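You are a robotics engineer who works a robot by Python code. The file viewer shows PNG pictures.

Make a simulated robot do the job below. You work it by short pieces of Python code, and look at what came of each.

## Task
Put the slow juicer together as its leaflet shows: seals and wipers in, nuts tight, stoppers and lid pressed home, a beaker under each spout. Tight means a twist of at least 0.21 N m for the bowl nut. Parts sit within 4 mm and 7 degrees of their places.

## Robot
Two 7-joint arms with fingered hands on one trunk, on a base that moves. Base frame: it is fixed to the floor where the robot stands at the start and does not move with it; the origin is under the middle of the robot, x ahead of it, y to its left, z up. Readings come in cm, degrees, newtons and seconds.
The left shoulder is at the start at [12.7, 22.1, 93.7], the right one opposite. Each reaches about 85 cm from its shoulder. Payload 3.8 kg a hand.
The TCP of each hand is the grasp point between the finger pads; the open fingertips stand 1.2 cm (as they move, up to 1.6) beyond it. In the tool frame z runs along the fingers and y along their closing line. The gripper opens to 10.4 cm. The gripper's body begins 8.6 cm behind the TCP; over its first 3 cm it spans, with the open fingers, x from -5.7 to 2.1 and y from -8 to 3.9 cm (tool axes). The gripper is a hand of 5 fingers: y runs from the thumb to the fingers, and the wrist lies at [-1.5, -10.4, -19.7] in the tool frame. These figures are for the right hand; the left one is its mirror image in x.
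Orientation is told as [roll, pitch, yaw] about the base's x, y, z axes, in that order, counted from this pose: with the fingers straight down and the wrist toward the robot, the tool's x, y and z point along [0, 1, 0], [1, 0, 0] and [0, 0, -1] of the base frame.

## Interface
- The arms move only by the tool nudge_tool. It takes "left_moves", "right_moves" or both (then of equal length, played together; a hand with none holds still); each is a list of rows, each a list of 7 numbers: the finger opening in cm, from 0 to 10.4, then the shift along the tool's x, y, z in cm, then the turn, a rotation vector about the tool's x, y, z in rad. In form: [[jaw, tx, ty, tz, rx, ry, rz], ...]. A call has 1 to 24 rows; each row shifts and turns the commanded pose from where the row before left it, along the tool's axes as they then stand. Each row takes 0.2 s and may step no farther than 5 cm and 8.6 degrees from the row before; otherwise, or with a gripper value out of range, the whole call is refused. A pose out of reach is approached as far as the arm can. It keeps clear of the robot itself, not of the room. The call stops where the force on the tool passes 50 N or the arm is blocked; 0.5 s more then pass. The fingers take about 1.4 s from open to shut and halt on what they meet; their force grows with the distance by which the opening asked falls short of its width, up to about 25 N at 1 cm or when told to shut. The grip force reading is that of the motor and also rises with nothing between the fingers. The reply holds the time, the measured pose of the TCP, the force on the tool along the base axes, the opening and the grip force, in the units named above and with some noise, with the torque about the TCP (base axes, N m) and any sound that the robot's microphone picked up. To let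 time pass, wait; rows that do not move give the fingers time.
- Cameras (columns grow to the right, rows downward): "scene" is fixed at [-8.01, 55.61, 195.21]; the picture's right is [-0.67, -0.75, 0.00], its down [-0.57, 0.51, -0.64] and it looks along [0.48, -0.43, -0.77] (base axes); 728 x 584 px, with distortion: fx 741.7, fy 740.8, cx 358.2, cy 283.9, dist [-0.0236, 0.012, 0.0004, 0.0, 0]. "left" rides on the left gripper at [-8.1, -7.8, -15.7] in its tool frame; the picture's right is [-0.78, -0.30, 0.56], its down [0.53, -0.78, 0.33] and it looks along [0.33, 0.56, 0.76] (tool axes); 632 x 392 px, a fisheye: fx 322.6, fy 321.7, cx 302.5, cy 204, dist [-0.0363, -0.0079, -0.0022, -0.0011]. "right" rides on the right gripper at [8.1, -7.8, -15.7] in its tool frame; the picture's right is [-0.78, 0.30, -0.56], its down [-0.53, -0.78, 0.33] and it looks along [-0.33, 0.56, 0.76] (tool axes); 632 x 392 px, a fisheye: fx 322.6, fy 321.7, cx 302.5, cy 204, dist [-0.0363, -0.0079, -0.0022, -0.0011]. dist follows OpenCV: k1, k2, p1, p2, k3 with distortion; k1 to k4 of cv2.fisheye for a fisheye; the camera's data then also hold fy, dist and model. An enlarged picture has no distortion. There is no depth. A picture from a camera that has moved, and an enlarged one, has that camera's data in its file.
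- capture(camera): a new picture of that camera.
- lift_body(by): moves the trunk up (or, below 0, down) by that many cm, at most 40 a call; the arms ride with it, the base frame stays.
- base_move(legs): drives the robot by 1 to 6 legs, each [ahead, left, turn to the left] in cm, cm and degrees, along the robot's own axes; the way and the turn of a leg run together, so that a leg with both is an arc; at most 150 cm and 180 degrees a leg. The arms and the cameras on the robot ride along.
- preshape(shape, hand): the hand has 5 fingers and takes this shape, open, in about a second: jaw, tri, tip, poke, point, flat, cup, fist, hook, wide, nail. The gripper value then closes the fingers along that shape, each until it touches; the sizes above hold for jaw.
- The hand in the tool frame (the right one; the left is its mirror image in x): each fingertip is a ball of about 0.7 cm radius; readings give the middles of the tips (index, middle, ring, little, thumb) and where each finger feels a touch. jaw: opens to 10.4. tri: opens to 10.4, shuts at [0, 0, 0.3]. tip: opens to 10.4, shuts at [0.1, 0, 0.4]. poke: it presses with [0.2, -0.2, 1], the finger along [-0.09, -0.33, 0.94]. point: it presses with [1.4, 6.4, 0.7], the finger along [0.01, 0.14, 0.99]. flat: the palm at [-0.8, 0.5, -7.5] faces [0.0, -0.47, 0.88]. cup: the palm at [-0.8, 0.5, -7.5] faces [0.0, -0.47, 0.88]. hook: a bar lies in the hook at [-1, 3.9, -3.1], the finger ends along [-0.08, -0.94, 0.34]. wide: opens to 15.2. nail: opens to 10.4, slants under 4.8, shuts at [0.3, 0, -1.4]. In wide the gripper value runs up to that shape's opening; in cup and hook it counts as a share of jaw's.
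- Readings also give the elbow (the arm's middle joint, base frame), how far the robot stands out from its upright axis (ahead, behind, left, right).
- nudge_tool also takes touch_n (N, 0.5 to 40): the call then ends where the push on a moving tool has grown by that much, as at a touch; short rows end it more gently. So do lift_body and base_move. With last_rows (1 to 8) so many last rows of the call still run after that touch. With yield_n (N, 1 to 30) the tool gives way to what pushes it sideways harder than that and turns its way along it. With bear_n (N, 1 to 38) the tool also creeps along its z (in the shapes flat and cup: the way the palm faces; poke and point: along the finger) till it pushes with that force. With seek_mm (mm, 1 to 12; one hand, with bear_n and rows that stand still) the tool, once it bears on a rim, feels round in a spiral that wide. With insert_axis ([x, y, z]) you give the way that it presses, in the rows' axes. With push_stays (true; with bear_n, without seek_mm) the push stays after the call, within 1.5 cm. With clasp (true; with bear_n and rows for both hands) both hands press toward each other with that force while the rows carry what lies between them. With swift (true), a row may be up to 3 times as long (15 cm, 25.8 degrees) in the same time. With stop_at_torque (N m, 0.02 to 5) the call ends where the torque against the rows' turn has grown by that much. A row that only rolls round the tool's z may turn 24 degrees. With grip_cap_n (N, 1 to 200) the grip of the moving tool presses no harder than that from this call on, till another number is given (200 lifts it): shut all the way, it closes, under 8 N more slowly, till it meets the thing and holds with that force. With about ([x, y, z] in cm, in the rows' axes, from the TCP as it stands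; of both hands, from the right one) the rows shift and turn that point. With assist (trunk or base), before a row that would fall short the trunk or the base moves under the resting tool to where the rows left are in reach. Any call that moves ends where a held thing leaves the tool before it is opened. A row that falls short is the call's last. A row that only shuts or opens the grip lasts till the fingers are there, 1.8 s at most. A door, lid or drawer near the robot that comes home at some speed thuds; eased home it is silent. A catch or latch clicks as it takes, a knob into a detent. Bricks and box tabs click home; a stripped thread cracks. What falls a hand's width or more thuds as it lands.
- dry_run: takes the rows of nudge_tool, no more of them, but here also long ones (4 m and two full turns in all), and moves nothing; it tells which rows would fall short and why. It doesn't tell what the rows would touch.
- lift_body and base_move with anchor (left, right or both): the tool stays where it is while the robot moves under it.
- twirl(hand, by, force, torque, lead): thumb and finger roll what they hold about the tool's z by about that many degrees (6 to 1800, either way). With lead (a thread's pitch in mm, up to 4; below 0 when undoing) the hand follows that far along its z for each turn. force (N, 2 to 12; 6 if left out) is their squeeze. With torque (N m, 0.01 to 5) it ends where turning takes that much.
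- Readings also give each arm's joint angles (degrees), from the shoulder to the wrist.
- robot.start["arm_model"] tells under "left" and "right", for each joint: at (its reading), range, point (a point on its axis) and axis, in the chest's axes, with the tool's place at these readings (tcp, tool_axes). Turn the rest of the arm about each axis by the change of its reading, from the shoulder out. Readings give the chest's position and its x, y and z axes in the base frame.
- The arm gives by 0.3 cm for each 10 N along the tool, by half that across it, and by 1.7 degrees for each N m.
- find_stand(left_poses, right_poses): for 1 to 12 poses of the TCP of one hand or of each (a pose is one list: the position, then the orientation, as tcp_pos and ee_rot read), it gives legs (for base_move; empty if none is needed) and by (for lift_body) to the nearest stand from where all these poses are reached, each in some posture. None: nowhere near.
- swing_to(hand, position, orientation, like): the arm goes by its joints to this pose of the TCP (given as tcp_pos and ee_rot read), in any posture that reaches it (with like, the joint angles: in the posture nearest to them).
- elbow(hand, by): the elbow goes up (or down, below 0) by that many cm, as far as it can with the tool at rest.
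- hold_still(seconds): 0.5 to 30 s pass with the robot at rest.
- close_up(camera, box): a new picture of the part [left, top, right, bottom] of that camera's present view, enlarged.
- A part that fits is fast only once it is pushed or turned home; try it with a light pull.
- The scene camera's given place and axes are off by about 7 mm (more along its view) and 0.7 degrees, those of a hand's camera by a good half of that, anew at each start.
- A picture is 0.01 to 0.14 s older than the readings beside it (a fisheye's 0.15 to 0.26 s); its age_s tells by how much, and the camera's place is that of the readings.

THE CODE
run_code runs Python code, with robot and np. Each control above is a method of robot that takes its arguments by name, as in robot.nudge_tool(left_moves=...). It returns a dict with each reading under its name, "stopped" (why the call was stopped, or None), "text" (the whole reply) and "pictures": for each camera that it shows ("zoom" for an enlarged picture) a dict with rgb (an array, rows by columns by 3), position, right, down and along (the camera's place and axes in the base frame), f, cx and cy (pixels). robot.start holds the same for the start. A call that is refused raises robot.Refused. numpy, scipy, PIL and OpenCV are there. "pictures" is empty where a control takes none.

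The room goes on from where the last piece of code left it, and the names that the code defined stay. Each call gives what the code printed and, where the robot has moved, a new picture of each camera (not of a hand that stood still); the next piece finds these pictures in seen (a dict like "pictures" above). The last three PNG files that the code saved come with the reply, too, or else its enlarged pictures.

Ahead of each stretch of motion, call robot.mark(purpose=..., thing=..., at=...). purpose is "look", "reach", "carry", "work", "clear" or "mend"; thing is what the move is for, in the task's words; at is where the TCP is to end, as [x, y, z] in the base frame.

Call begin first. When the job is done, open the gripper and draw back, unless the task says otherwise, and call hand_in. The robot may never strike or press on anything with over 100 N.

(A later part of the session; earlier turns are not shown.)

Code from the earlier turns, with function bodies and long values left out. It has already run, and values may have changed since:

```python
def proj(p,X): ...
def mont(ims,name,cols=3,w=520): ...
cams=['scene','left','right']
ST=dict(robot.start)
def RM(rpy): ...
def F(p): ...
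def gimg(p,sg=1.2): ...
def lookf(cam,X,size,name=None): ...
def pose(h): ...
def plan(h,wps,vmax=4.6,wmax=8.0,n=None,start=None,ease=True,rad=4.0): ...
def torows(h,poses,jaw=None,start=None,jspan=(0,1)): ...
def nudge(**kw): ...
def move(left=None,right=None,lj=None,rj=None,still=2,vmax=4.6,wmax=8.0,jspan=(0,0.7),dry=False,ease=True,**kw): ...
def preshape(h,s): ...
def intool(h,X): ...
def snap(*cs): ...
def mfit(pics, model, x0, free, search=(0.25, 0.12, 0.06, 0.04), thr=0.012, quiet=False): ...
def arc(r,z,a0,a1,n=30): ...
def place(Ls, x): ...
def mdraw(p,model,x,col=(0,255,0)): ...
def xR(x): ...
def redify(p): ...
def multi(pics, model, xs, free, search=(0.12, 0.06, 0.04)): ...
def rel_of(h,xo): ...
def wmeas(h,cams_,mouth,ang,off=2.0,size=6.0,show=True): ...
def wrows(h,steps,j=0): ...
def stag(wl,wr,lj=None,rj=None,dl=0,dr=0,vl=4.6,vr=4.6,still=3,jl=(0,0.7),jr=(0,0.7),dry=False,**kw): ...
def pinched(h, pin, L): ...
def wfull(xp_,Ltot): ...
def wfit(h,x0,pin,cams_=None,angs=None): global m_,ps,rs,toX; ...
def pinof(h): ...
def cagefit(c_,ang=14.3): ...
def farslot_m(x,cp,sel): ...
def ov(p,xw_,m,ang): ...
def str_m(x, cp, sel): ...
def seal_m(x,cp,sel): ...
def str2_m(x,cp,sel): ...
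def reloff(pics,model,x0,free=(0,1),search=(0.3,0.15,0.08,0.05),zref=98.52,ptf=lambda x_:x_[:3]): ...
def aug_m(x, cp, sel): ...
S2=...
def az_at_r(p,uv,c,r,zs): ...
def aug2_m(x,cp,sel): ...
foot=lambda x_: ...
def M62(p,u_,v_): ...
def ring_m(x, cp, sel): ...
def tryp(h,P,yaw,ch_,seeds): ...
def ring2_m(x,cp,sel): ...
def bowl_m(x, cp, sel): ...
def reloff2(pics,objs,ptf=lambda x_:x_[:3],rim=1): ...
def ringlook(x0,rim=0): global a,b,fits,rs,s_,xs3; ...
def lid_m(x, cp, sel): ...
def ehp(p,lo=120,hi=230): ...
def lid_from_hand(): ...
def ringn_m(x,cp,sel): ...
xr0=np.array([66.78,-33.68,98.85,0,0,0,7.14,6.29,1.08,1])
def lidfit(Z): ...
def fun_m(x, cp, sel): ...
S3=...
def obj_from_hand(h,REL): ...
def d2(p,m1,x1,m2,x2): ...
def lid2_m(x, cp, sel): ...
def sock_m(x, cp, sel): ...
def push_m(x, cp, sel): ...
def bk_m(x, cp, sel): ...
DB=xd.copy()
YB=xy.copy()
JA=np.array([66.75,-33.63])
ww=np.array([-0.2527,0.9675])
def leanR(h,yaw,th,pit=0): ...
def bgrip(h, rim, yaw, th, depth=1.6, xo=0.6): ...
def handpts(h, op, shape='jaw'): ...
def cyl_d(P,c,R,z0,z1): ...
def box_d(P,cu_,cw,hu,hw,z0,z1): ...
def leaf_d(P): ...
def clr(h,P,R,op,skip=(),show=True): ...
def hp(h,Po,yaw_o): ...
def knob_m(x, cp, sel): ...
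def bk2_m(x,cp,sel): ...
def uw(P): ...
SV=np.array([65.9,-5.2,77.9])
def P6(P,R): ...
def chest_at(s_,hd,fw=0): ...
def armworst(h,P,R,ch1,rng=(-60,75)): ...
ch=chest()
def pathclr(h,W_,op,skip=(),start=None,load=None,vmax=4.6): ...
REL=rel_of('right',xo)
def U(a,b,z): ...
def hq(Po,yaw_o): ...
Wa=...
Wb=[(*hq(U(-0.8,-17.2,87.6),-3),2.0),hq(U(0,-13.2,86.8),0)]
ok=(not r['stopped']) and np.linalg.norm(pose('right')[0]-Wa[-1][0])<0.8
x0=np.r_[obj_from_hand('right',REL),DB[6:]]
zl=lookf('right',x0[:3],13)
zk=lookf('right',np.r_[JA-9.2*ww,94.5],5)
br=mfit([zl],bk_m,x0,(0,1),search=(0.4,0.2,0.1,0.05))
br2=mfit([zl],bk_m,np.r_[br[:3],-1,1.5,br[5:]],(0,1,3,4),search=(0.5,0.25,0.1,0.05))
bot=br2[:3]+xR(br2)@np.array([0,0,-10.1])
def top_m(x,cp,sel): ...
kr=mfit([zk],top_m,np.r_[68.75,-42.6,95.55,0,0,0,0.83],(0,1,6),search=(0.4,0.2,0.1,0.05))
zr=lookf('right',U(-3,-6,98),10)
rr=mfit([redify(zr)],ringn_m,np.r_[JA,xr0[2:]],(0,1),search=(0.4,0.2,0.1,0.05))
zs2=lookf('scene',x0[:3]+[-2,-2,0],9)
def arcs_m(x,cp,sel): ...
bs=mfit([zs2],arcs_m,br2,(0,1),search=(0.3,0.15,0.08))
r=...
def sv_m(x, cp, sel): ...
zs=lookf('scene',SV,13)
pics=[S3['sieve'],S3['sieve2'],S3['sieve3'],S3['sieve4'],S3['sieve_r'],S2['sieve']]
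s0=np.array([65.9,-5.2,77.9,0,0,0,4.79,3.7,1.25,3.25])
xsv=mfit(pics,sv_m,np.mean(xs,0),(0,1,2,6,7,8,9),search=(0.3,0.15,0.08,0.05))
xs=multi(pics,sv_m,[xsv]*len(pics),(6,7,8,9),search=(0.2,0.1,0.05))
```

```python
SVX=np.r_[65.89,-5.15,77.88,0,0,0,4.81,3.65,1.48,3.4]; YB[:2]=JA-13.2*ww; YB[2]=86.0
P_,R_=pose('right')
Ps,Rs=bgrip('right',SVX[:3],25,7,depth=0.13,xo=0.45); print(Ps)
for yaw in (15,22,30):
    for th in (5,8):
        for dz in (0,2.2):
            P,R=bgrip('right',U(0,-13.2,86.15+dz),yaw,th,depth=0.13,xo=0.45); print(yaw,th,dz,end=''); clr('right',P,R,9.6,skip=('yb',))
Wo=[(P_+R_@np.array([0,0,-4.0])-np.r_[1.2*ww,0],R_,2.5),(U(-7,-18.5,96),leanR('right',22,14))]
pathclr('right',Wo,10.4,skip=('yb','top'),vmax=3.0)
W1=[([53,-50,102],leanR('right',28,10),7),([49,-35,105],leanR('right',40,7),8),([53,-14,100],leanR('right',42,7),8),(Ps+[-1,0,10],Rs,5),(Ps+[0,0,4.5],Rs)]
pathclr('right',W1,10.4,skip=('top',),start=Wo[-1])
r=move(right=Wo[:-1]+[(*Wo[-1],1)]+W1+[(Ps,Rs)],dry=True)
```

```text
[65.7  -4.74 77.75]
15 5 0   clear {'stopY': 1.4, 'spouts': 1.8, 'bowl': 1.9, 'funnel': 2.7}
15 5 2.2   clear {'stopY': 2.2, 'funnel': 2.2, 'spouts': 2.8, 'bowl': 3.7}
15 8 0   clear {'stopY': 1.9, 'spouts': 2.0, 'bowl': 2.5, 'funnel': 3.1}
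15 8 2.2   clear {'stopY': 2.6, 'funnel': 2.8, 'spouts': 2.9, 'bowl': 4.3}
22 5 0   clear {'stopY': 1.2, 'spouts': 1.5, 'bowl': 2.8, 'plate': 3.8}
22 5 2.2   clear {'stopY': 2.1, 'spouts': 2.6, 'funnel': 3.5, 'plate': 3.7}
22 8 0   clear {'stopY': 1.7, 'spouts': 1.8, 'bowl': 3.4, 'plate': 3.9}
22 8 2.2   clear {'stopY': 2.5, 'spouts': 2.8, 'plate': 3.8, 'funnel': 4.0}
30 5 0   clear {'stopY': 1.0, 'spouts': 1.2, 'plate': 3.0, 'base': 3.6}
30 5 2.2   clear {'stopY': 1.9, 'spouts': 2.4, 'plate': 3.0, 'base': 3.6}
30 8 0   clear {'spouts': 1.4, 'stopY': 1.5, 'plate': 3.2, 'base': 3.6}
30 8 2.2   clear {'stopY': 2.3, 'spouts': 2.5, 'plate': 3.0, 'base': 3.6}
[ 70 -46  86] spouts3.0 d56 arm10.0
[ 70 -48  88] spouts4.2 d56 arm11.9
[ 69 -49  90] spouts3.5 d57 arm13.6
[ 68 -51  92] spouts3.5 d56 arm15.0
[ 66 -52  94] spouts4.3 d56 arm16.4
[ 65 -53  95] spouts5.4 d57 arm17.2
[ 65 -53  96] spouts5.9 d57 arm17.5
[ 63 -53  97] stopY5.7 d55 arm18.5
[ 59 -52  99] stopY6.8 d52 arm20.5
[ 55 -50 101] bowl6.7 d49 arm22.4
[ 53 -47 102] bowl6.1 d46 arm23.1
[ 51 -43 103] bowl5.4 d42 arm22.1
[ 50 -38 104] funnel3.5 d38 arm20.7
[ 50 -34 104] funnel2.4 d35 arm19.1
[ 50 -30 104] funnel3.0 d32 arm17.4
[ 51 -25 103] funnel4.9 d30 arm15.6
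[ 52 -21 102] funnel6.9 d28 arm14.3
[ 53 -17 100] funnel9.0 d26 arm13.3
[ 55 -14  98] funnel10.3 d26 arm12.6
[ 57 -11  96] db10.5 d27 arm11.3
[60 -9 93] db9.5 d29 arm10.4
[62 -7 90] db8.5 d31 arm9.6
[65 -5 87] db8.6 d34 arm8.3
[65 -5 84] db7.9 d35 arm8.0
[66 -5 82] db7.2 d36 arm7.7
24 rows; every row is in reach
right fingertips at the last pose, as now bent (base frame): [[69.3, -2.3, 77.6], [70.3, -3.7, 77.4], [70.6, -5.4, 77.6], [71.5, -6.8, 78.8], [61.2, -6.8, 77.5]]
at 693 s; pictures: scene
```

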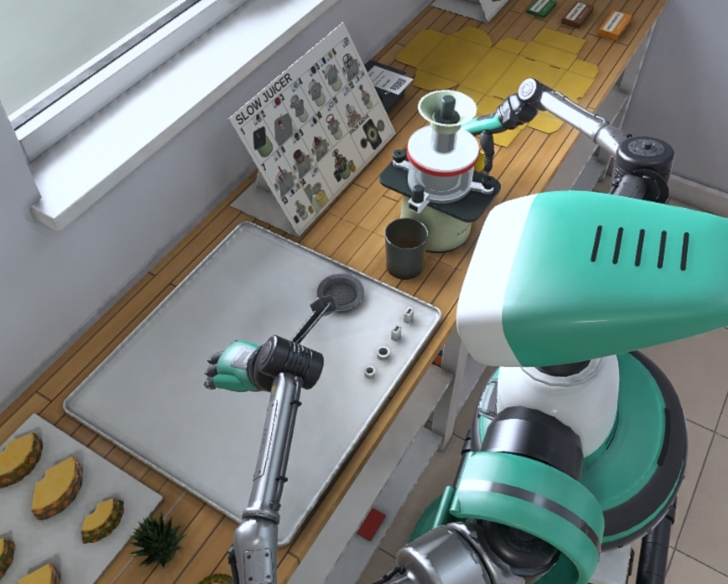

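```python
robot.mark(purpose='clear',thing='yellow beaker',at=list(map(float,Wo[-1][0])))
r=nudge(right_moves=[[10.4,0,0,0,0,0,0]])
r=move(right=Wo,vmax=3.0,still=3)
ps=snap()
x0=np.r_[JA-13.2*ww,85.98,0,0,0,DB[6:]]
zl=lookf('right',x0[:3]-[0,0,3],17); zk=lookf('right',np.r_[JA-9.2*ww,94.5],5); zr=lookf('right',U(0,-2,98),18); zs2=lookf('scene',x0[:3]+[-2,-2,0],11)
br=mfit([zl],bk_m,x0,(0,1),search=(0.4,0.2,0.1,0.05)); br2=mfit([zl],bk_m,br,(0,1,2),search=(0.1,0.05))
kr=mfit([zk],top_m,np.r_[JA-9.2*ww,95.45,0,0,0,0.83],(0,1),search=(0.5,0.25,0.1,0.05))
rr=mfit([redify(zr)],ringn_m,np.r_[JA,xr0[2:]],(0,1),search=(0.4,0.2,0.1,0.05))
def arcs_m(x,cp,sel): return place([arc(x[6],0,150,300,50),arc(x[7],0,150,300,50)],x),0
bs=mfit([zs2],arcs_m,x0,(0,1),search=(0.3,0.15,0.08))
print('beaker',uw(br),uw(br2),'stopper',uw(kr),'ring',uw(rr),'scene rim',uw(bs))
mont([mdraw(zl,bk_m,br),mdraw(zk,top_m,kr),mdraw(zr,ringn_m,rr),mdraw(zs2,arcs_m,bs)],'a.png',cols=2,w=620)
```

```text
t 698.6 stopped: None
   | left_mean force: [0.09, -0.1, -0.04]
   | right_mean force: [0.03, 0.09, 0.05]
   | right joints allow a turn about the tool's z of: [160.0, -30.0]
right P [ 69.63 -45.83  84.52] rpy [17.0, -0.1, 19.7] F [-0.5, -0.4, -0.5] T [0.01, 0.0, 0.0] open 9.78 grip 0.0 {} q [ 116  109 -114   66  127  -60  -42]
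t 700.8 stopped: None
   | left_mean force: [-0.09, -0.13, -0.2]
   | right_mean force: [-0.38, -0.28, 0.61]
   | right joints allow a turn about the tool's z of: [140.0, -30.0]
right P [ 64.58 -53.29  96.12] rpy [14.1, -0.3, 22.3] F [-0.3, -0.6, -0.5] T [0.0, 0.01, -0.04] open 9.78 grip 0.0 {} q [112 113 -88  60 116 -82 -44]
  fit [ 69.94 -46.54  85.98   0.     0.     0.     4.43   4.19  10.1    3.85] inl 0.74 135
  fit [ 70.02 -46.52  85.69   0.     0.     0.     4.43   4.19  10.1    3.85] inl 0.65 161
  fit [ 68.86 -42.59  95.45   0.     0.     0.     0.83] inl 0.80 45
  fit [ 66.75 -33.49  98.85   0.     0.     0.     7.14   6.29   1.08   1.  ] inl 0.48 48
  fit [ 70.08 -46.72  85.98   0.     0.     0.     4.43   4.19  10.1    3.85] inl 0.74 76
beaker [ -0.18 -13.3 ] [ -0.1 -13.3] stopper [-0.22 -9.2 ] ring [0.03 0.13] scene rim [ -0.09 -13.51]
at 702 s; pictures: scene, right, a.png
```

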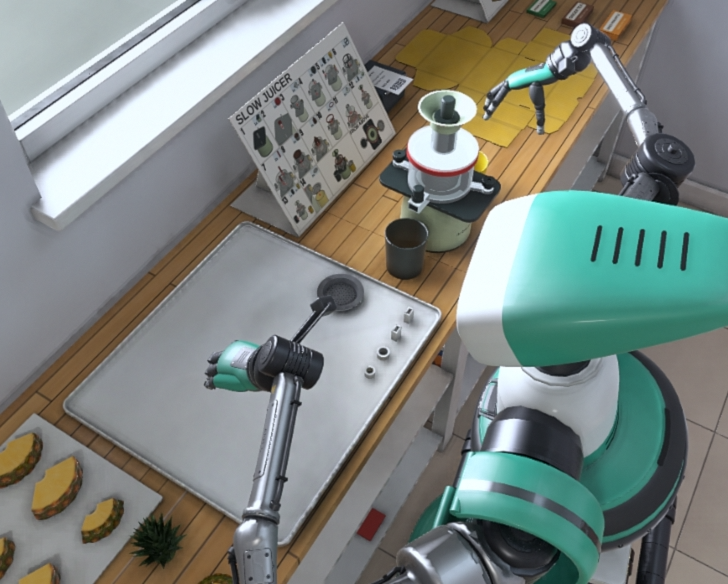

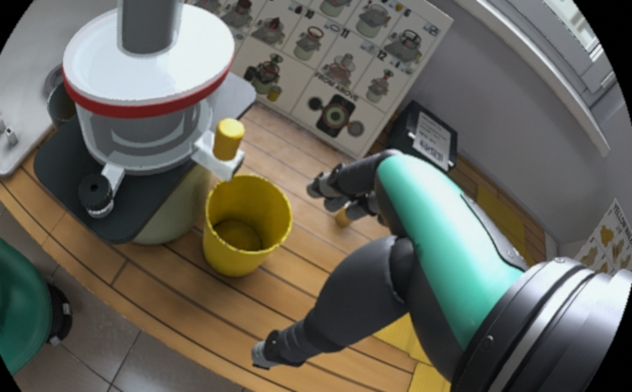

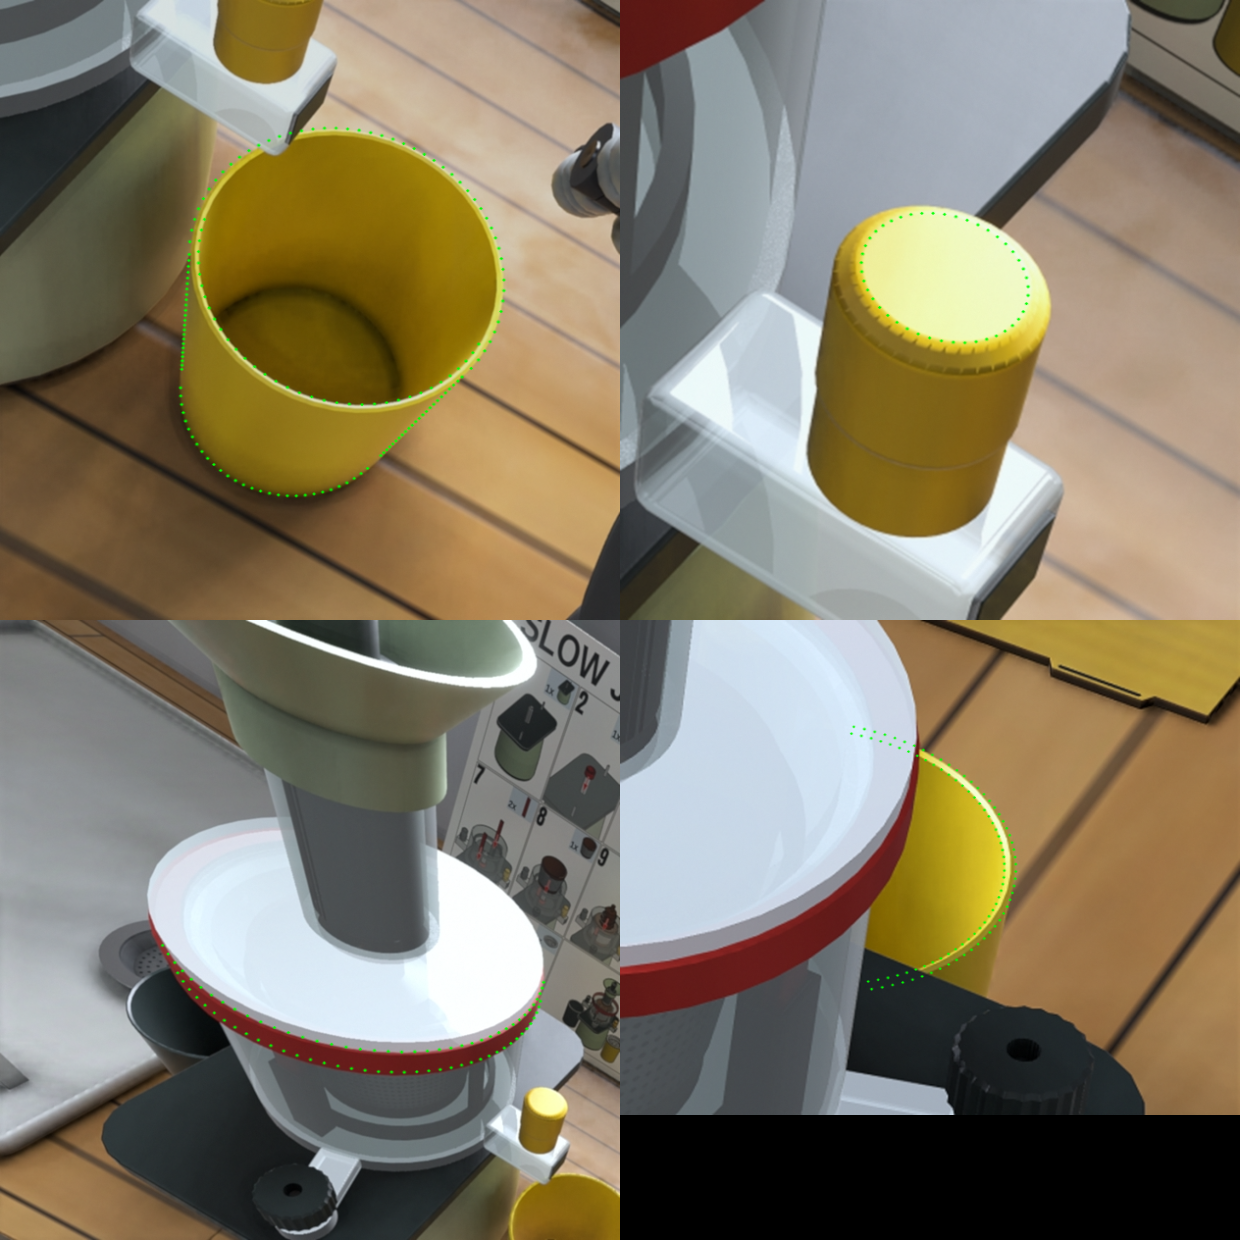

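```python
YBX=br.copy(); ZY0=zl
Ps,Rs=bgrip('right',SVX[:3],25,8,depth=0.13,xo=0.45)
W1=[([52.5,-49,101],leanR('right',30,10),7),([48,-35,102.5],leanR('right',42,8),8),([55.5,-14,101],leanR('right',47,8),8),(Ps+[-1,0,11],leanR('right',30,8),5),(Ps+[0,0,4.5],Rs)]
pathclr('right',W1,10.4,skip=('top',))
dmin=min(armworst('right',P,R,ch)[0] for P,R in plan('right',W1,4.6))
r=move(right=W1+[(Ps,Rs)],dry=True)
if 'every row is in reach' in r['text'] and dmin>27:
    robot.mark(purpose='reach',thing='sieve',at=list(map(float,Ps)))
    r=move(right=W1,still=0)
    if np.linalg.norm(pose('right')[0]-W1[-1][0])<1:
        r=preshape('right','wide')
    ps=snap()
    Z={c:lookf(c,SVX[:3]+[0,0,1.5],18) for c in cams}
    sr=mfit([Z['right']],sv_m,SVX,(0,1),search=(0.5,0.25,0.1,0.05)); sr2=mfit([Z['right']],sv_m,sr,(0,1,2),search=(0.1,0.05))
    mont([Z['scene'],Z['left'],mdraw(Z['right'],sv_m,sr)],'a.png',cols=3,w=620)
```

```text
[ 62 -53  97] stopY5.5 d55 arm18.5
[ 59 -51  99] stopY6.4 d52 arm20.5
[ 55 -49 100] bowl6.1 d49 arm22.3
[ 52 -46 101] bowl5.6 d45 arm22.6
[ 50 -42 102] bowl4.9 d41 arm21.6
[ 49 -38 102] funnel3.9 d38 arm20.0
[ 49 -34 102] funnel2.9 d35 arm18.1
[ 50 -29 102] funnel3.3 d32 arm15.9
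[ 51 -25 102] funnel4.4 d31 arm13.9
[ 53 -21 102] funnel5.9 d30 arm12.2
[ 55 -17 101] funnel7.4 d29 arm11.0
[ 57 -14  99] funnel8.5 d29 arm10.1
[ 59 -11  97] funnel9.3 d30 arm9.7
[61 -9 94] db9.1 d31 arm8.9
[63 -6 91] db8.2 d33 arm8.5
[65 -5 87] db8.3 d34 arm7.9
[65 -5 84] db7.7 d35 arm7.8
[66 -5 82] db7.0 d36 arm7.6
21 rows; every row is in reach
right fingertips at the last pose, as now bent (base frame): [[70.8, -1.7, 77.4], [71.5, -3.3, 77.1], [72.4, -4.8, 77.2], [72.8, -6.5, 78.9], [60.4, -7.2, 77.5]]
t 708.1 stopped: None
   | right joints allow a turn about the tool's z of: [130.0, -200.0]
right P [65.68 -4.77 82.14] rpy [8.1, 0.4, 25.1] F [0.8, -0.6, -0.5] T [0.01, -0.01, -0.01] open 9.78 grip 0.2 {} q [ 85  85 -94 121  54 -44  56]
t 709.1 stopped: None
14.99 [[0.61, 8.2, -1.32], [-1.07, 8.17, -1.25], [-2.7, 7.9, -1.42], [-4.52, 7.63, -3.6], [0.12, -8.29, -1.35]]
  fit [65.87 -5.2  77.88  0.    0.    0.    4.81  3.65  1.48  3.4 ] inl 0.64 146
  fit [65.86 -5.2  77.9   0.    0.    0.    4.81  3.65  1.48  3.4 ] inl 0.64 145
at 710 s; pictures: scene, right, a.png
```

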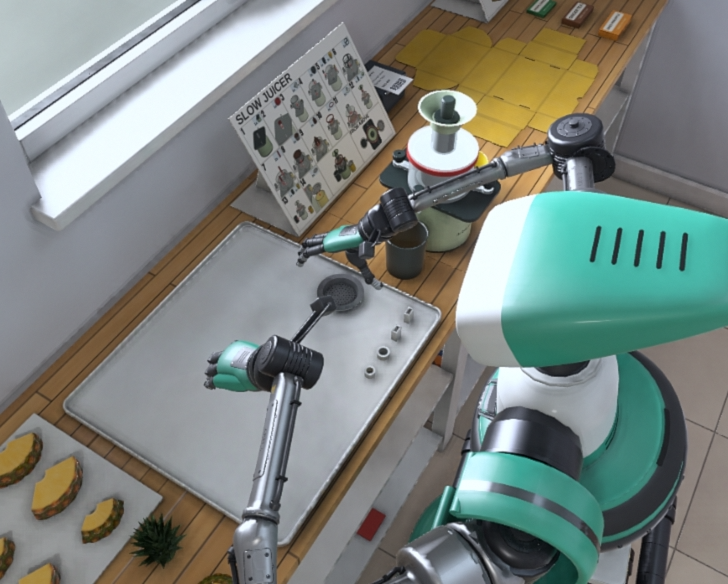

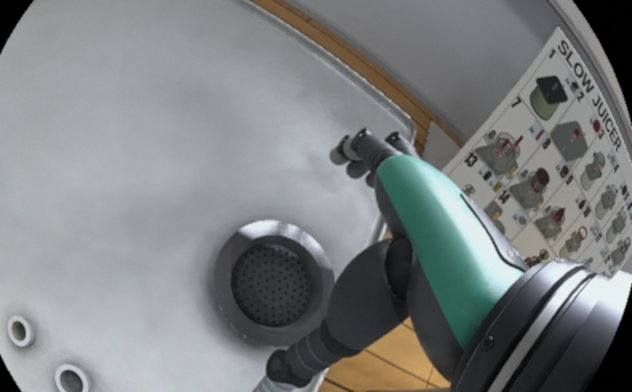

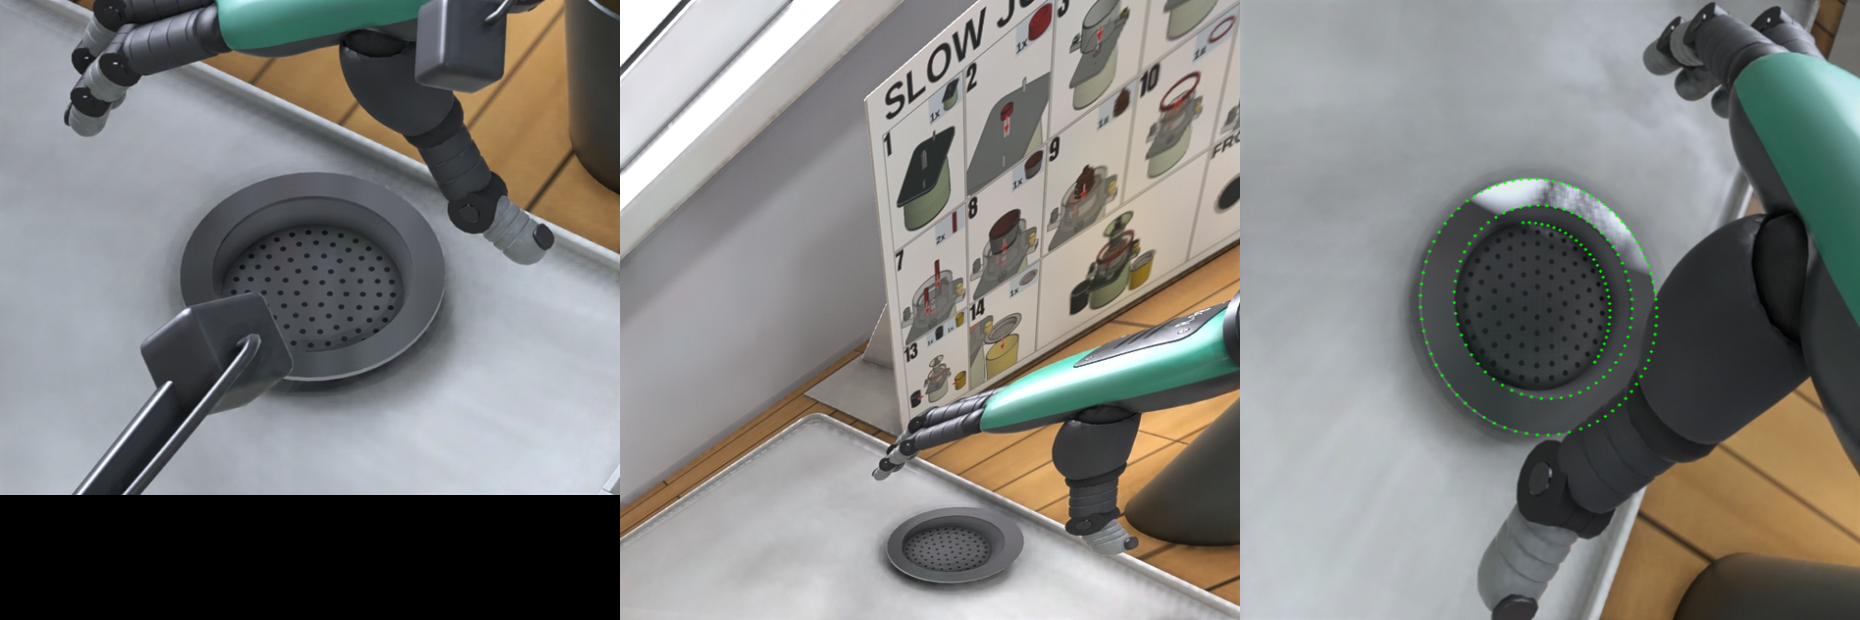

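```python
Ps,Rs=bgrip('right',[65.87,-5.19,77.88],25,8,depth=0.16,xo=0.45)
robot.mark(purpose='reach',thing='sieve',at=list(map(float,Ps)))
ps_=plan('right',[(Ps,Rs)],1.1); rows=torows('right',ps_,11.3,jspan=(0,0.8))
r=nudge(right_moves=rows+[[11.3,0,0,0,0,0,0]]*2,touch_n=4)
print(ST['right_fingertips'])
ps=snap('right'); z=lookf('right',SVX[:3],14); s_=mfit([z],sv_m,sr,(0,1),search=(0.4,0.2,0.1,0.05)); s2_=mfit([z],sv_m,s_,(0,1,2),search=(0.1,0.05)); print(intool('right',s2_))
P_,R_=pose('right'); print('tips world',np.round(P_+np.array(ST['right_fingertips'])@R_.T,2))
zl=(snap('left'),lookf('left',SVX[:3]+[0,0,1],10))[1]; zs=(snap('scene'),lookf('scene',SVX[:3]+[0,0,1],15))[1]
mont([mdraw(z,sv_m,s_),zl,zs],'a.png',cols=3,w=620)
```

```text
t 713.0 stopped: None
   | left_mean force: [-0.06, 0.03, -0.12]
   | right_mean force: [-0.13, 0.1, 0.15]
   | right joints allow a turn about the tool's z of: [130.0, -20.0]
right P [65.8  -4.63 77.62] rpy [7.8, -0.2, 25.0] F [0.0, -0.2, -0.3] T [-0.03, 0.01, -0.01] open 11.41 grip 0.0 {} q [ 79  81 -96 117  45 -39  62]
[[0.62, 6.32, -0.01], [-1.15, 6.42, 0.2], [-2.7, 6.4, -0.19], [-4.36, 6.04, -2.19], [0.0, -6.39, -0.06]]
  fit [65.83 -5.09 77.88  0.    0.    0.    4.81  3.65  1.48  3.4 ] inl 0.88 101
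  fit [65.84 -5.09 77.86  0.    0.    0.    4.81  3.65  1.48  3.4 ] inl 0.86 99
[-0.4  -0.16 -0.3 ]
tips world [[71.27 -1.4  77.74]
 [72.09 -2.92 77.29]
 [72.74 -4.37 77.46]
 [73.22 -6.26 79.22]
 [60.01 -7.34 77.66]]
at 714 s; pictures: scene, right, a.png
```

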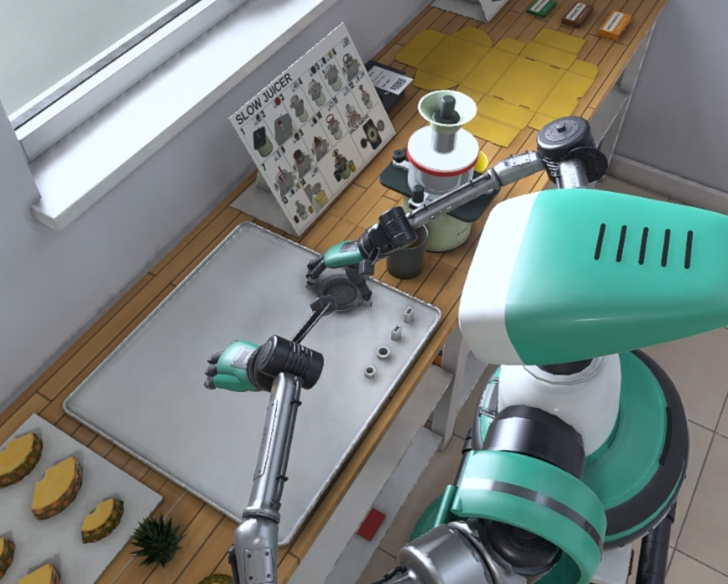

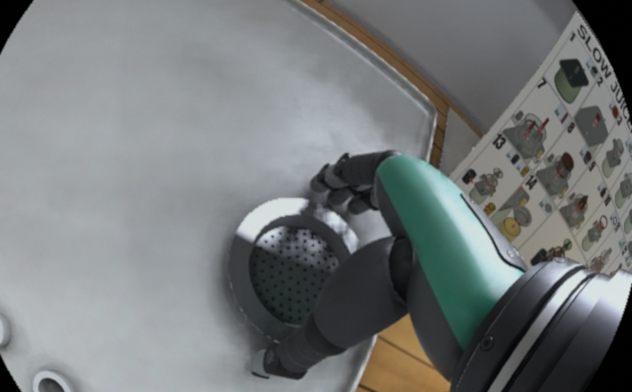

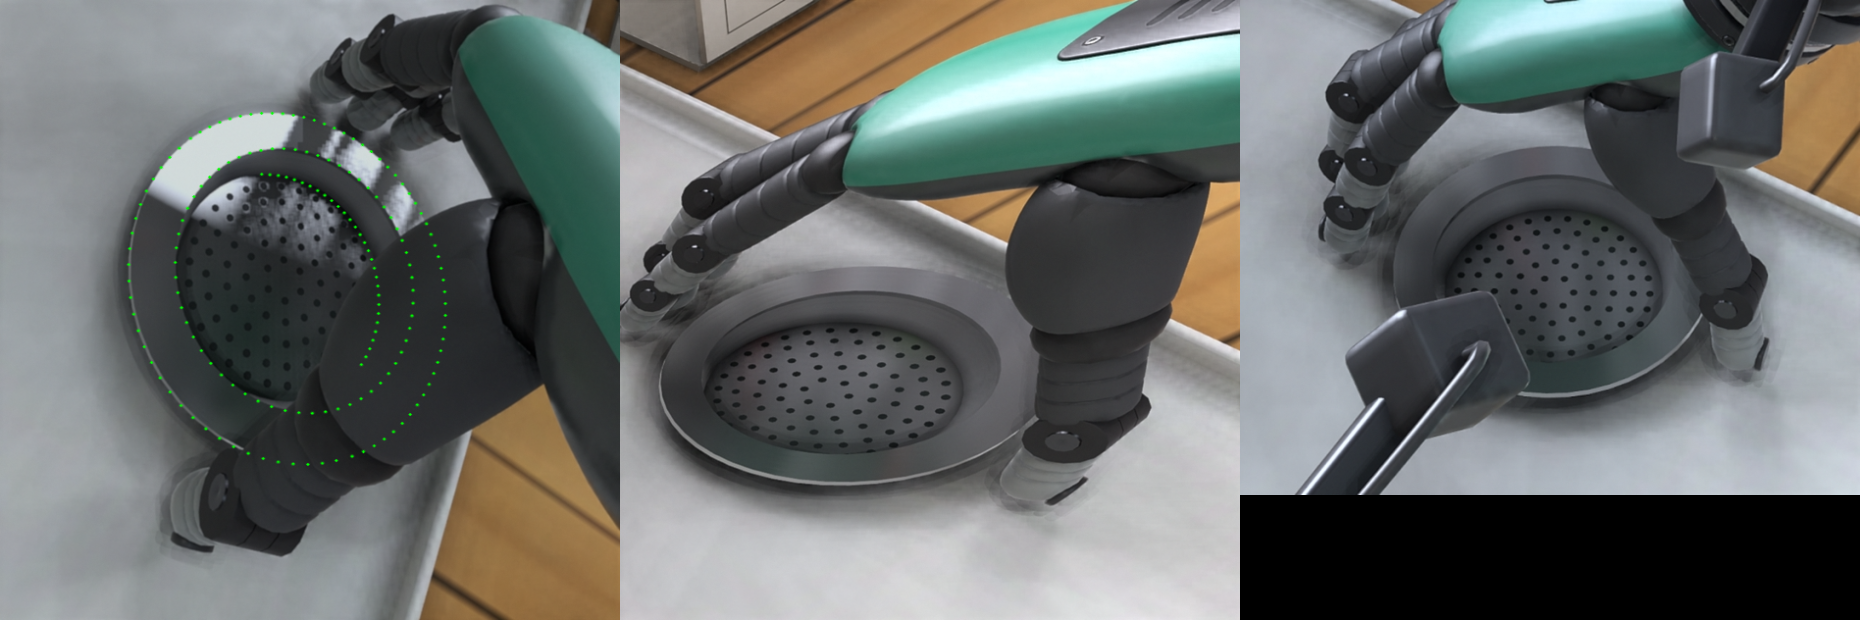

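```python
r=nudge(right_moves=[[8.6,0,0,0,0,0,0]]*4,grip_cap_n=7)
print(ST['right_fingertips'])
ps=snap(); z=lookf('right',SVX[:3],14); s_=mfit([z],sv_m,s2_,(0,1),search=(0.5,0.25,0.1,0.05)); s2_=mfit([z],sv_m,s_,(0,1,2,3,4),search=(0.15,0.08,0.05)); print(intool('right',s2_))
zl=lookf('left',SVX[:3]+[0,0,1],10); zs=lookf('scene',SVX[:3]+[0,0,1],15)
sl=mfit([zl],sv_m,s2_,(0,1,3,4),search=(0.3,0.15,0.08,0.05))
mont([mdraw(z,sv_m,s2_),mdraw(zl,sv_m,sl),zs],'a.png',cols=3,w=620)
```

```text
t 717.5 stopped: None
   | left_mean force: [-0.05, 0.19, 0.22]
   | right_mean force: [0.47, 0.07, 2.13]
   | right_touch: [[0.61, 4.79, 0.15], [-1.3, 5.19, 0.49], -, -, [0.09, -4.68, -0.14]]
   | right joints allow a turn about the tool's z of: [130.0, -20.0]
right P [65.86 -4.68 77.82] rpy [7.8, -0.5, 25.0] F [0.5, 1.3, 2.7] T [0.04, -0.05, 0.0] open 9.59 grip 6.7 {'right_touch': [[0.61, 4.79, 0.15], [-1.3, 5.19, 0.49], None, None, [0.09, -4.68, -0.14]]} q [ 79  82 -95 117  45 -39  62]
[[0.59, 5.3, 0.4], [-1.09, 5.32, 0.45], [-2.74, 4.99, 0.0], [-4.27, 5.02, -1.57], [-0.02, -5.4, 0.46]]
  fit [66.13 -5.   77.86  0.    0.    0.    4.81  3.65  1.48  3.4 ] inl 0.85 98
  fit [66.08 -5.01 77.95  0.49  0.58  0.    4.81  3.65  1.48  3.4 ] inl 0.87 101
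[-0.37  0.06 -0.19]
  fit [66.11 -4.92 77.95  0.76  0.61  0.    4.81  3.65  1.48  3.4 ] inl 0.55 146
at 719 s; pictures: scene, right, a.png
```

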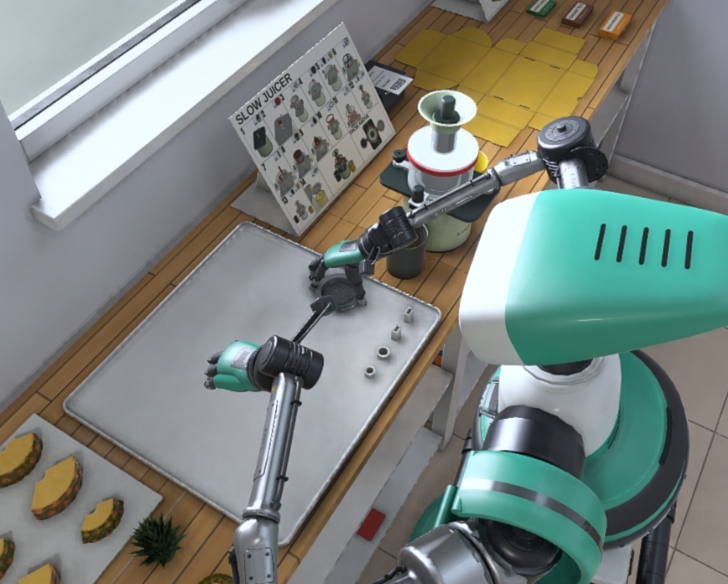

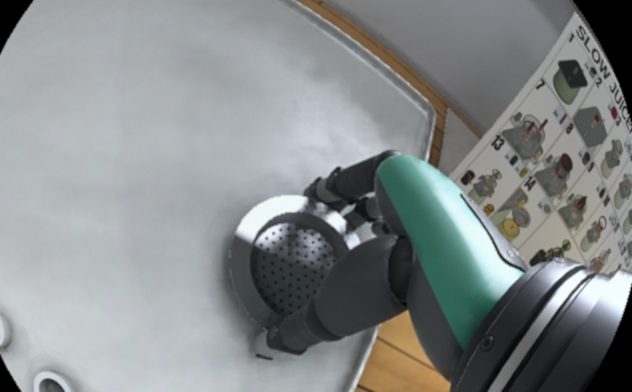

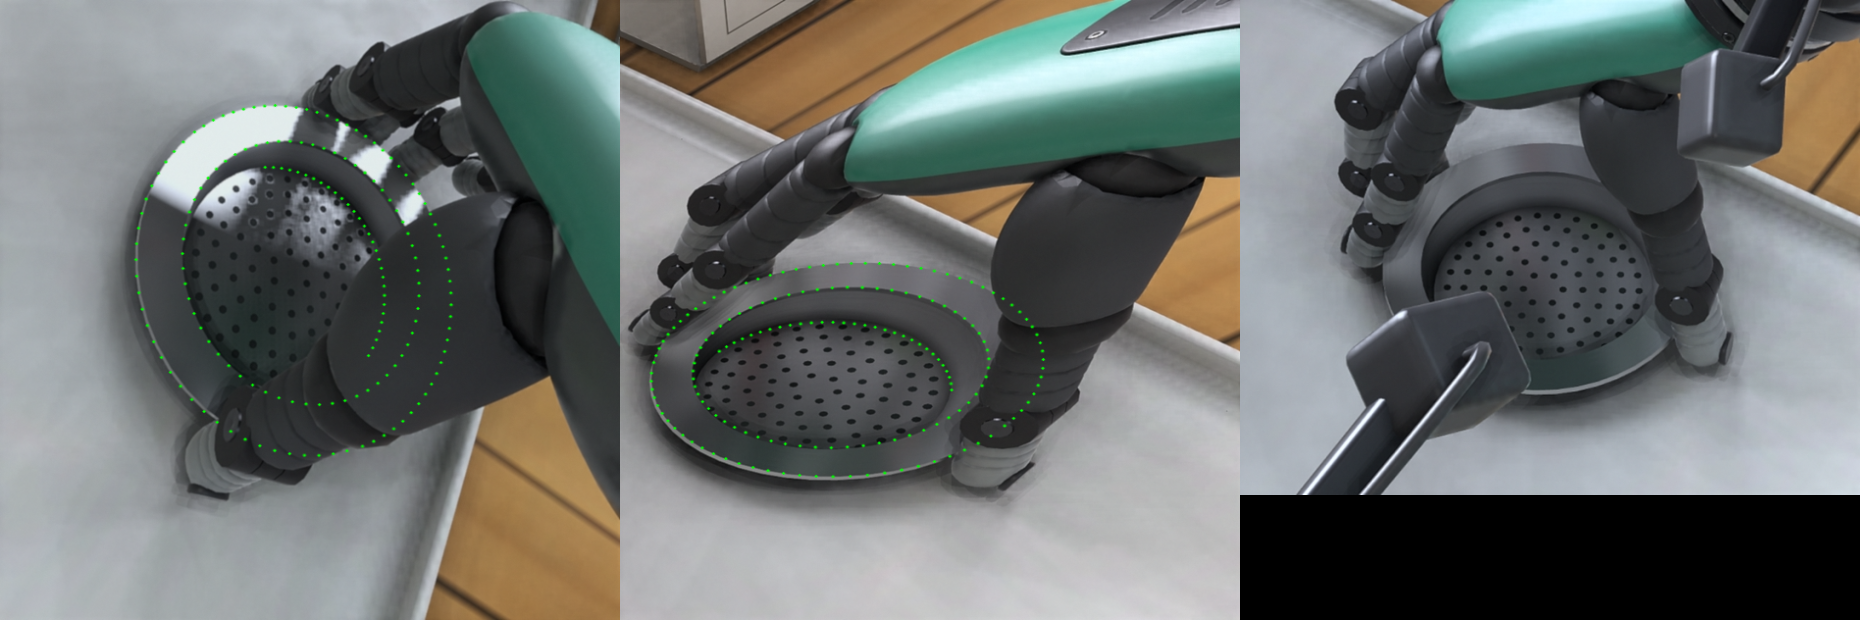

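```python
REL=rel_of('right',s2_)
robot.mark(purpose='carry',thing='sieve',at=[69.85,-46.1,86.0])
r=nudge(right_moves=wrows('right',[[0,0,0.3],[0,0,0.4],[0,0,0.6],[0,0,0.9],[0,0,1.0],[0,0,0.6]],8.6)+[[8.6,0,0,0,0,0,0]]*3)
print(ST['right_fingertips'])
ps=snap(); x0=np.r_[obj_from_hand('right',REL),SVX[6:]]
z=lookf('right',x0[:3],14); s_=mfit([z],sv_m,x0,(0,1),search=(0.5,0.25,0.1,0.05)); s2_=mfit([z],sv_m,s_,(0,1,2,3,4),search=(0.2,0.1,0.05)); print(intool('right',s2_))
zl=lookf('left',x0[:3],10); zs=lookf('scene',x0[:3],15)
sl=mfit([zl],sv_m,s2_,(0,1,3,4),search=(0.3,0.15,0.08,0.05))
mont([mdraw(z,sv_m,s2_),mdraw(zl,sv_m,sl),zs],'a.png',cols=3,w=620)
```

```text
t 720.8 stopped: None
   | left_mean force: [0.1, -0.14, -0.41]
   | right_mean force: [-0.15, -0.06, -0.58]
   | right_touch: [[-0.04, 4.74, 0.93], [-0.72, 5.18, -0.06], -, -, [0.01, -4.25, 0.03]]
   | right joints allow a turn about the tool's z of: [130.0, -20.0]
right P [65.93 -4.76 81.45] rpy [7.9, -0.1, 25.0] F [-0.7, -0.6, -0.5] T [0.01, -0.04, -0.01] open 9.52 grip 7.1 {'right_touch': [[-0.04, 4.74, 0.93], [-0.72, 5.18, -0.06], None, None, [0.01, -4.25, 0.03]]} q [ 82  84 -92 120  51 -43  57]
[[0.5, 4.8, 0.59], [-1.09, 5.32, 0.45], [-2.74, 4.93, 0.03], [-4.27, 5.02, -1.57], [-0.01, -4.89, 0.46]]
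  fit [66.26 -5.44 81.58  0.42  0.99  0.    4.81  3.65  1.48  3.4 ] inl 0.60 48
  fit [66.29 -5.51 81.5  -1.95 -0.71  0.    4.81  3.65  1.48  3.4 ] inl 0.63 54
[-0.82  0.01 -0.16]
  fit [66.27 -5.62 81.5  -0.47  0.99  0.    4.81  3.65  1.48  3.4 ] inl 0.32 74
at 722 s; pictures: scene, right, a.png
```

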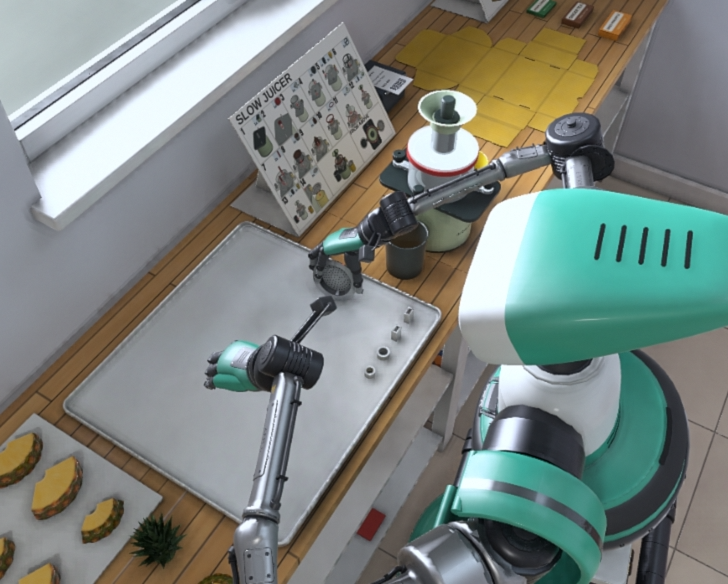

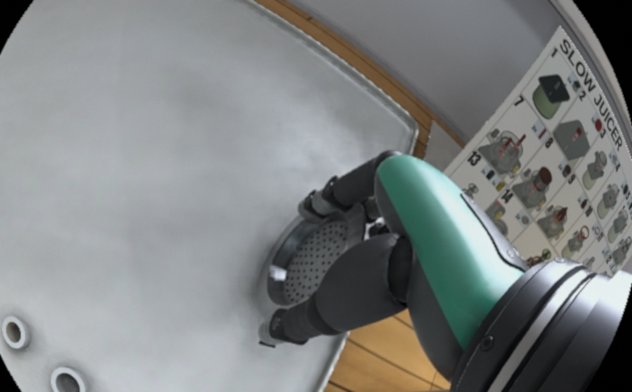

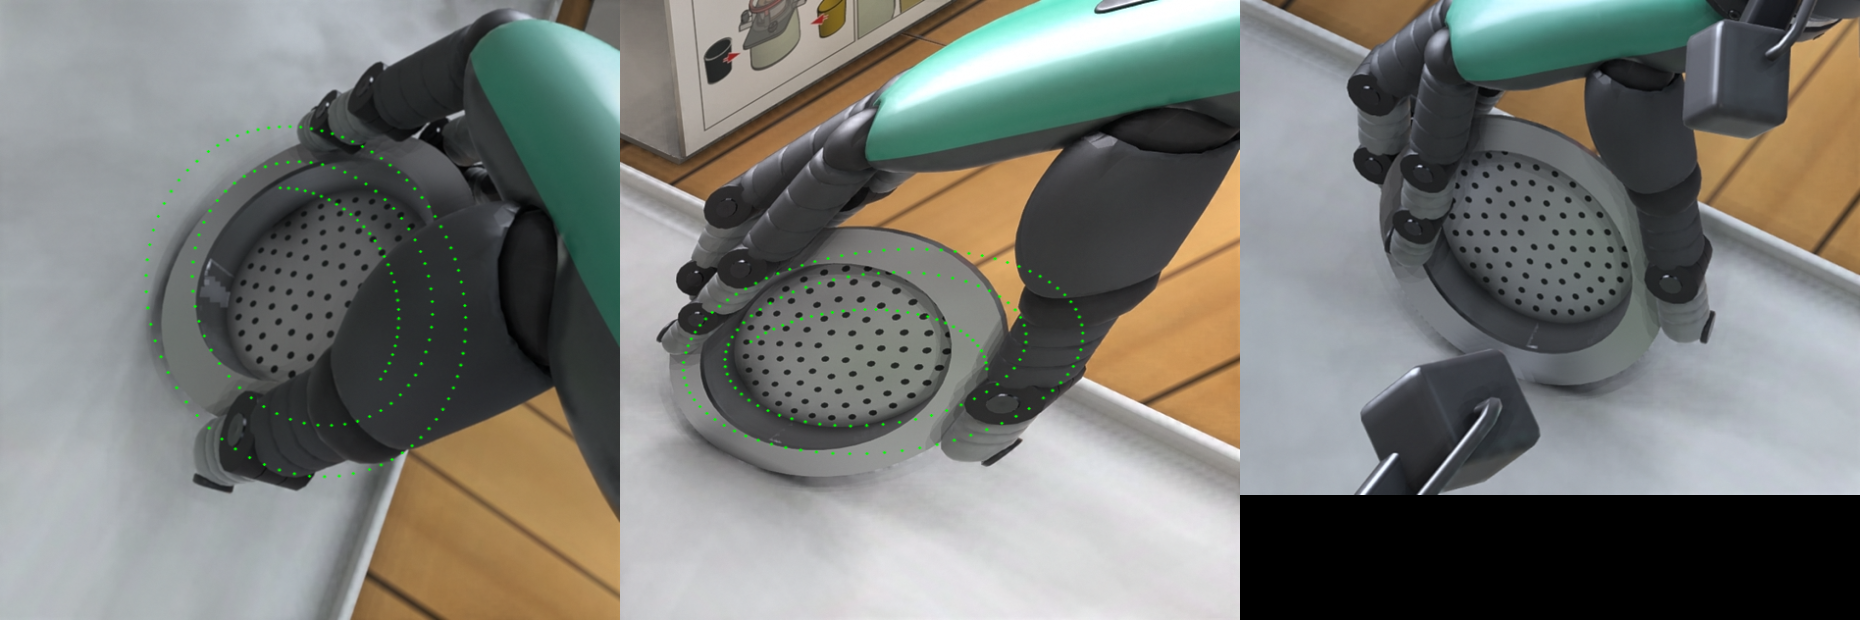

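```python
def sv2_m(x,cp,sel): return place([arc(x[6],0,0,354,60),arc(x[7],0,0,354,60)],x),0
P_,R_=pose('right'); ax=RM([0,0,25])@np.array([0.17,-1,0]); ax/=np.linalg.norm(ax)
best=[]
pics=[z,zl,zs]
Gs=[gimg(p) for p in pics]
from scipy import ndimage as ndi
Es=[ndi.gaussian_filter(np.sqrt(sum(ndi.sobel(g[...,k],0)**2+ndi.sobel(g[...,k],1)**2 for k in range(3))),3) for g in Gs]
fp=[F(p) for p in pics]
def score(x):
    Q=np.concatenate(sv2_m(x,None,None)[0]); s=0
    for p,E in zip(fp,Es):
        uv=proj(p,Q); s+=np.sqrt(ndi.map_coordinates(E,[uv[:,1],uv[:,0]],order=1)+1e-6).mean()/np.sqrt(E+1e-6).mean()
    return s
rng=np.random.default_rng(0)
for i in range(6000):
    th=rng.uniform(15,70); az=np.radians(rng.uniform(15,55)); x=np.r_[np.array([66.1,-5.3,81.3])+rng.normal(0,0.35,3),-th*np.cos(az),-th*np.sin(az),0,SVX[6:]]; best.append((score(x),x))
best.sort(key=lambda t:-t[0])
for b in best[:3]: print(round(b[0],3),np.round(b[1][:5],1))
st=mfit(pics,sv2_m,best[0][1],(0,1,2,3,4),search=(0.3,0.15,0.08))
Q=np.concatenate(place([arc(4.81,-0.15,0,354,60),arc(3.55,-1.55,0,354,60)],st)); i=Q[:,2].argmin(); print('lowest',Q[i],i,'tilt',np.hypot(*st[3:5]),'cup low',Q[60:,2].min())
mont([mdraw(p,sv2_m,st) for p in pics],'a.png',cols=3,w=620)
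```

```text
4.401 [ 66.6  -4.8  81.5 -50.9 -19.2]
4.32 [ 66.6  -4.9  81.6 -54.1 -18.9]
4.313 [ 66.5  -5.1  81.1 -50.7 -46.9]
  fit [ 66.56  -4.78  81.51 -51.7  -20.01   0.     4.81   3.65   1.48   3.4 ] inl 0.51 217
lowest [65.4  -2.44 77.47] 19 tilt 55.440073909890636 cup low 77.70963120780866
at 722 s; pictures: a.png
```

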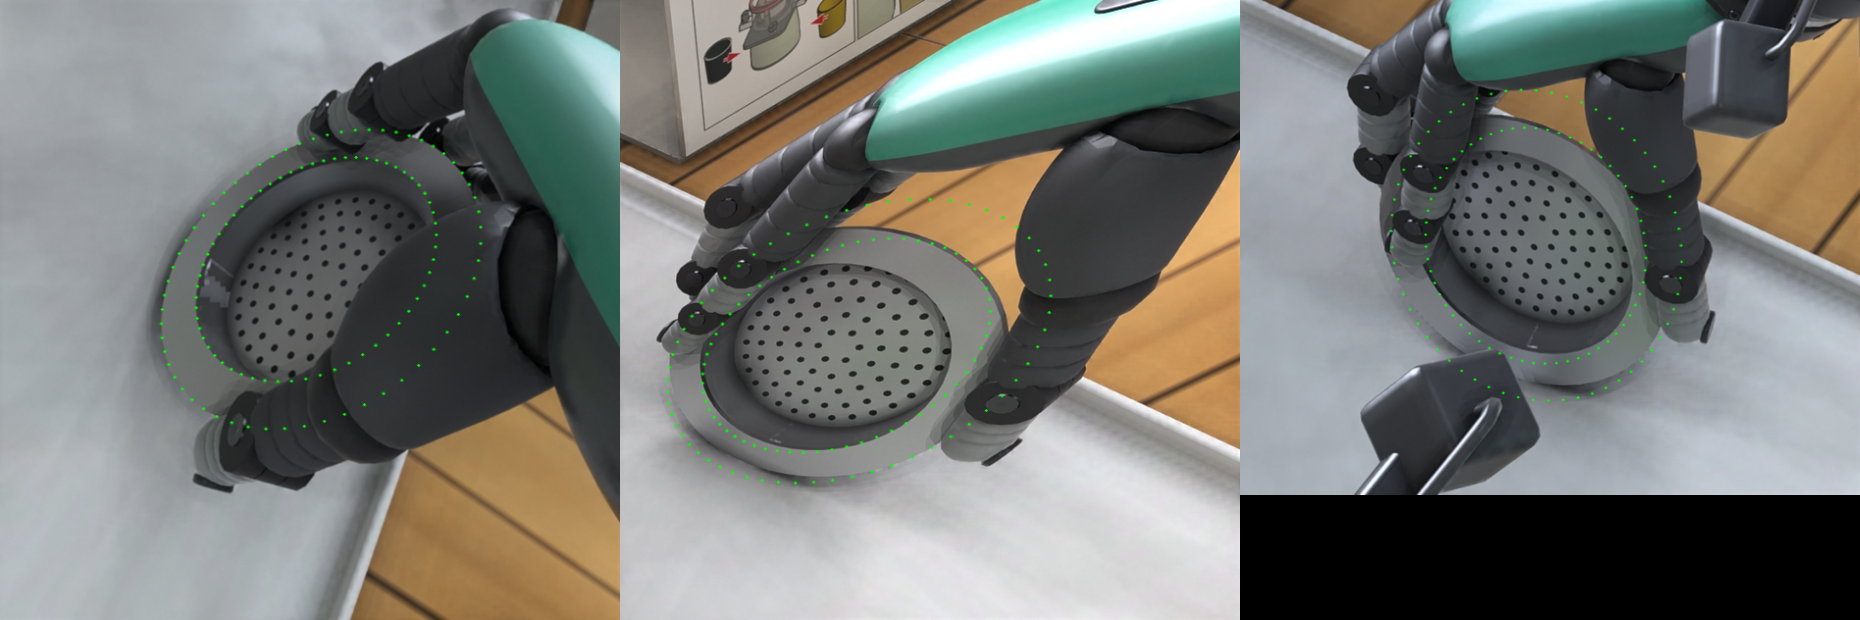

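```python
from scipy.optimize import minimize
res=[]
for i in range(40):
    th=rng.uniform(25,60); az=np.radians(rng.uniform(15,45)); y0=np.r_[np.array([66.2,-5.0,80.8])+rng.normal(0,0.5,3),-th*np.cos(az)/10,-th*np.sin(az)/10]
    o=minimize(lambda y:-score(np.r_[y[:3],y[3:]*10,0,SVX[6:]]),y0,method='Nelder-Mead',options=dict(initial_simplex=np.vstack([y0,y0+0.3*np.eye(5)]),maxfev=300)); res.append((-o.fun,o.x))
res.sort(key=lambda t:-t[0])
for b in res[:4]: print(round(b[0],3),np.round(b[1],2))
y=res[0][1]; st=mfit(pics,sv2_m,np.r_[y[:3],y[3:]*10,0,SVX[6:]],(0,1,2,3,4),search=(0.2,0.1,0.06))
Q=np.concatenate(place([arc(4.81,-0.15,0,354,60),arc(3.55,-1.55,0,354,60)],st)); i=Q[:,2].argmin(); print('lowest',Q[i],i,'tilt',np.hypot(*st[3:5]),'cup low',Q[60:,2].min(),'in tool',intool('right',st))
mont([mdraw(p,sv2_m,st) for p in pics],'a.png',cols=3,w=620)
```

```text
5.968 [ 68.61  -4.8   80.84 -11.98  -3.44]
5.54 [ 67.96  -3.    80.68 -10.31   0.07]
5.483 [67.8  -5.01 79.24 -9.52 -6.58]
4.828 [68.43 -4.92 81.63 -5.9  -0.64]
  fit [  68.58   -4.79   80.88 -119.72  -36.16    0.      4.81    3.65    1.48    3.4 ] inl 0.51 164
lowest [69.32 -7.58 77.03] 18 tilt 125.06348526273325 cup low 78.86356413361821 in tool [-1.21  2.39  0.41]
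at 722 s; pictures: a.png
```

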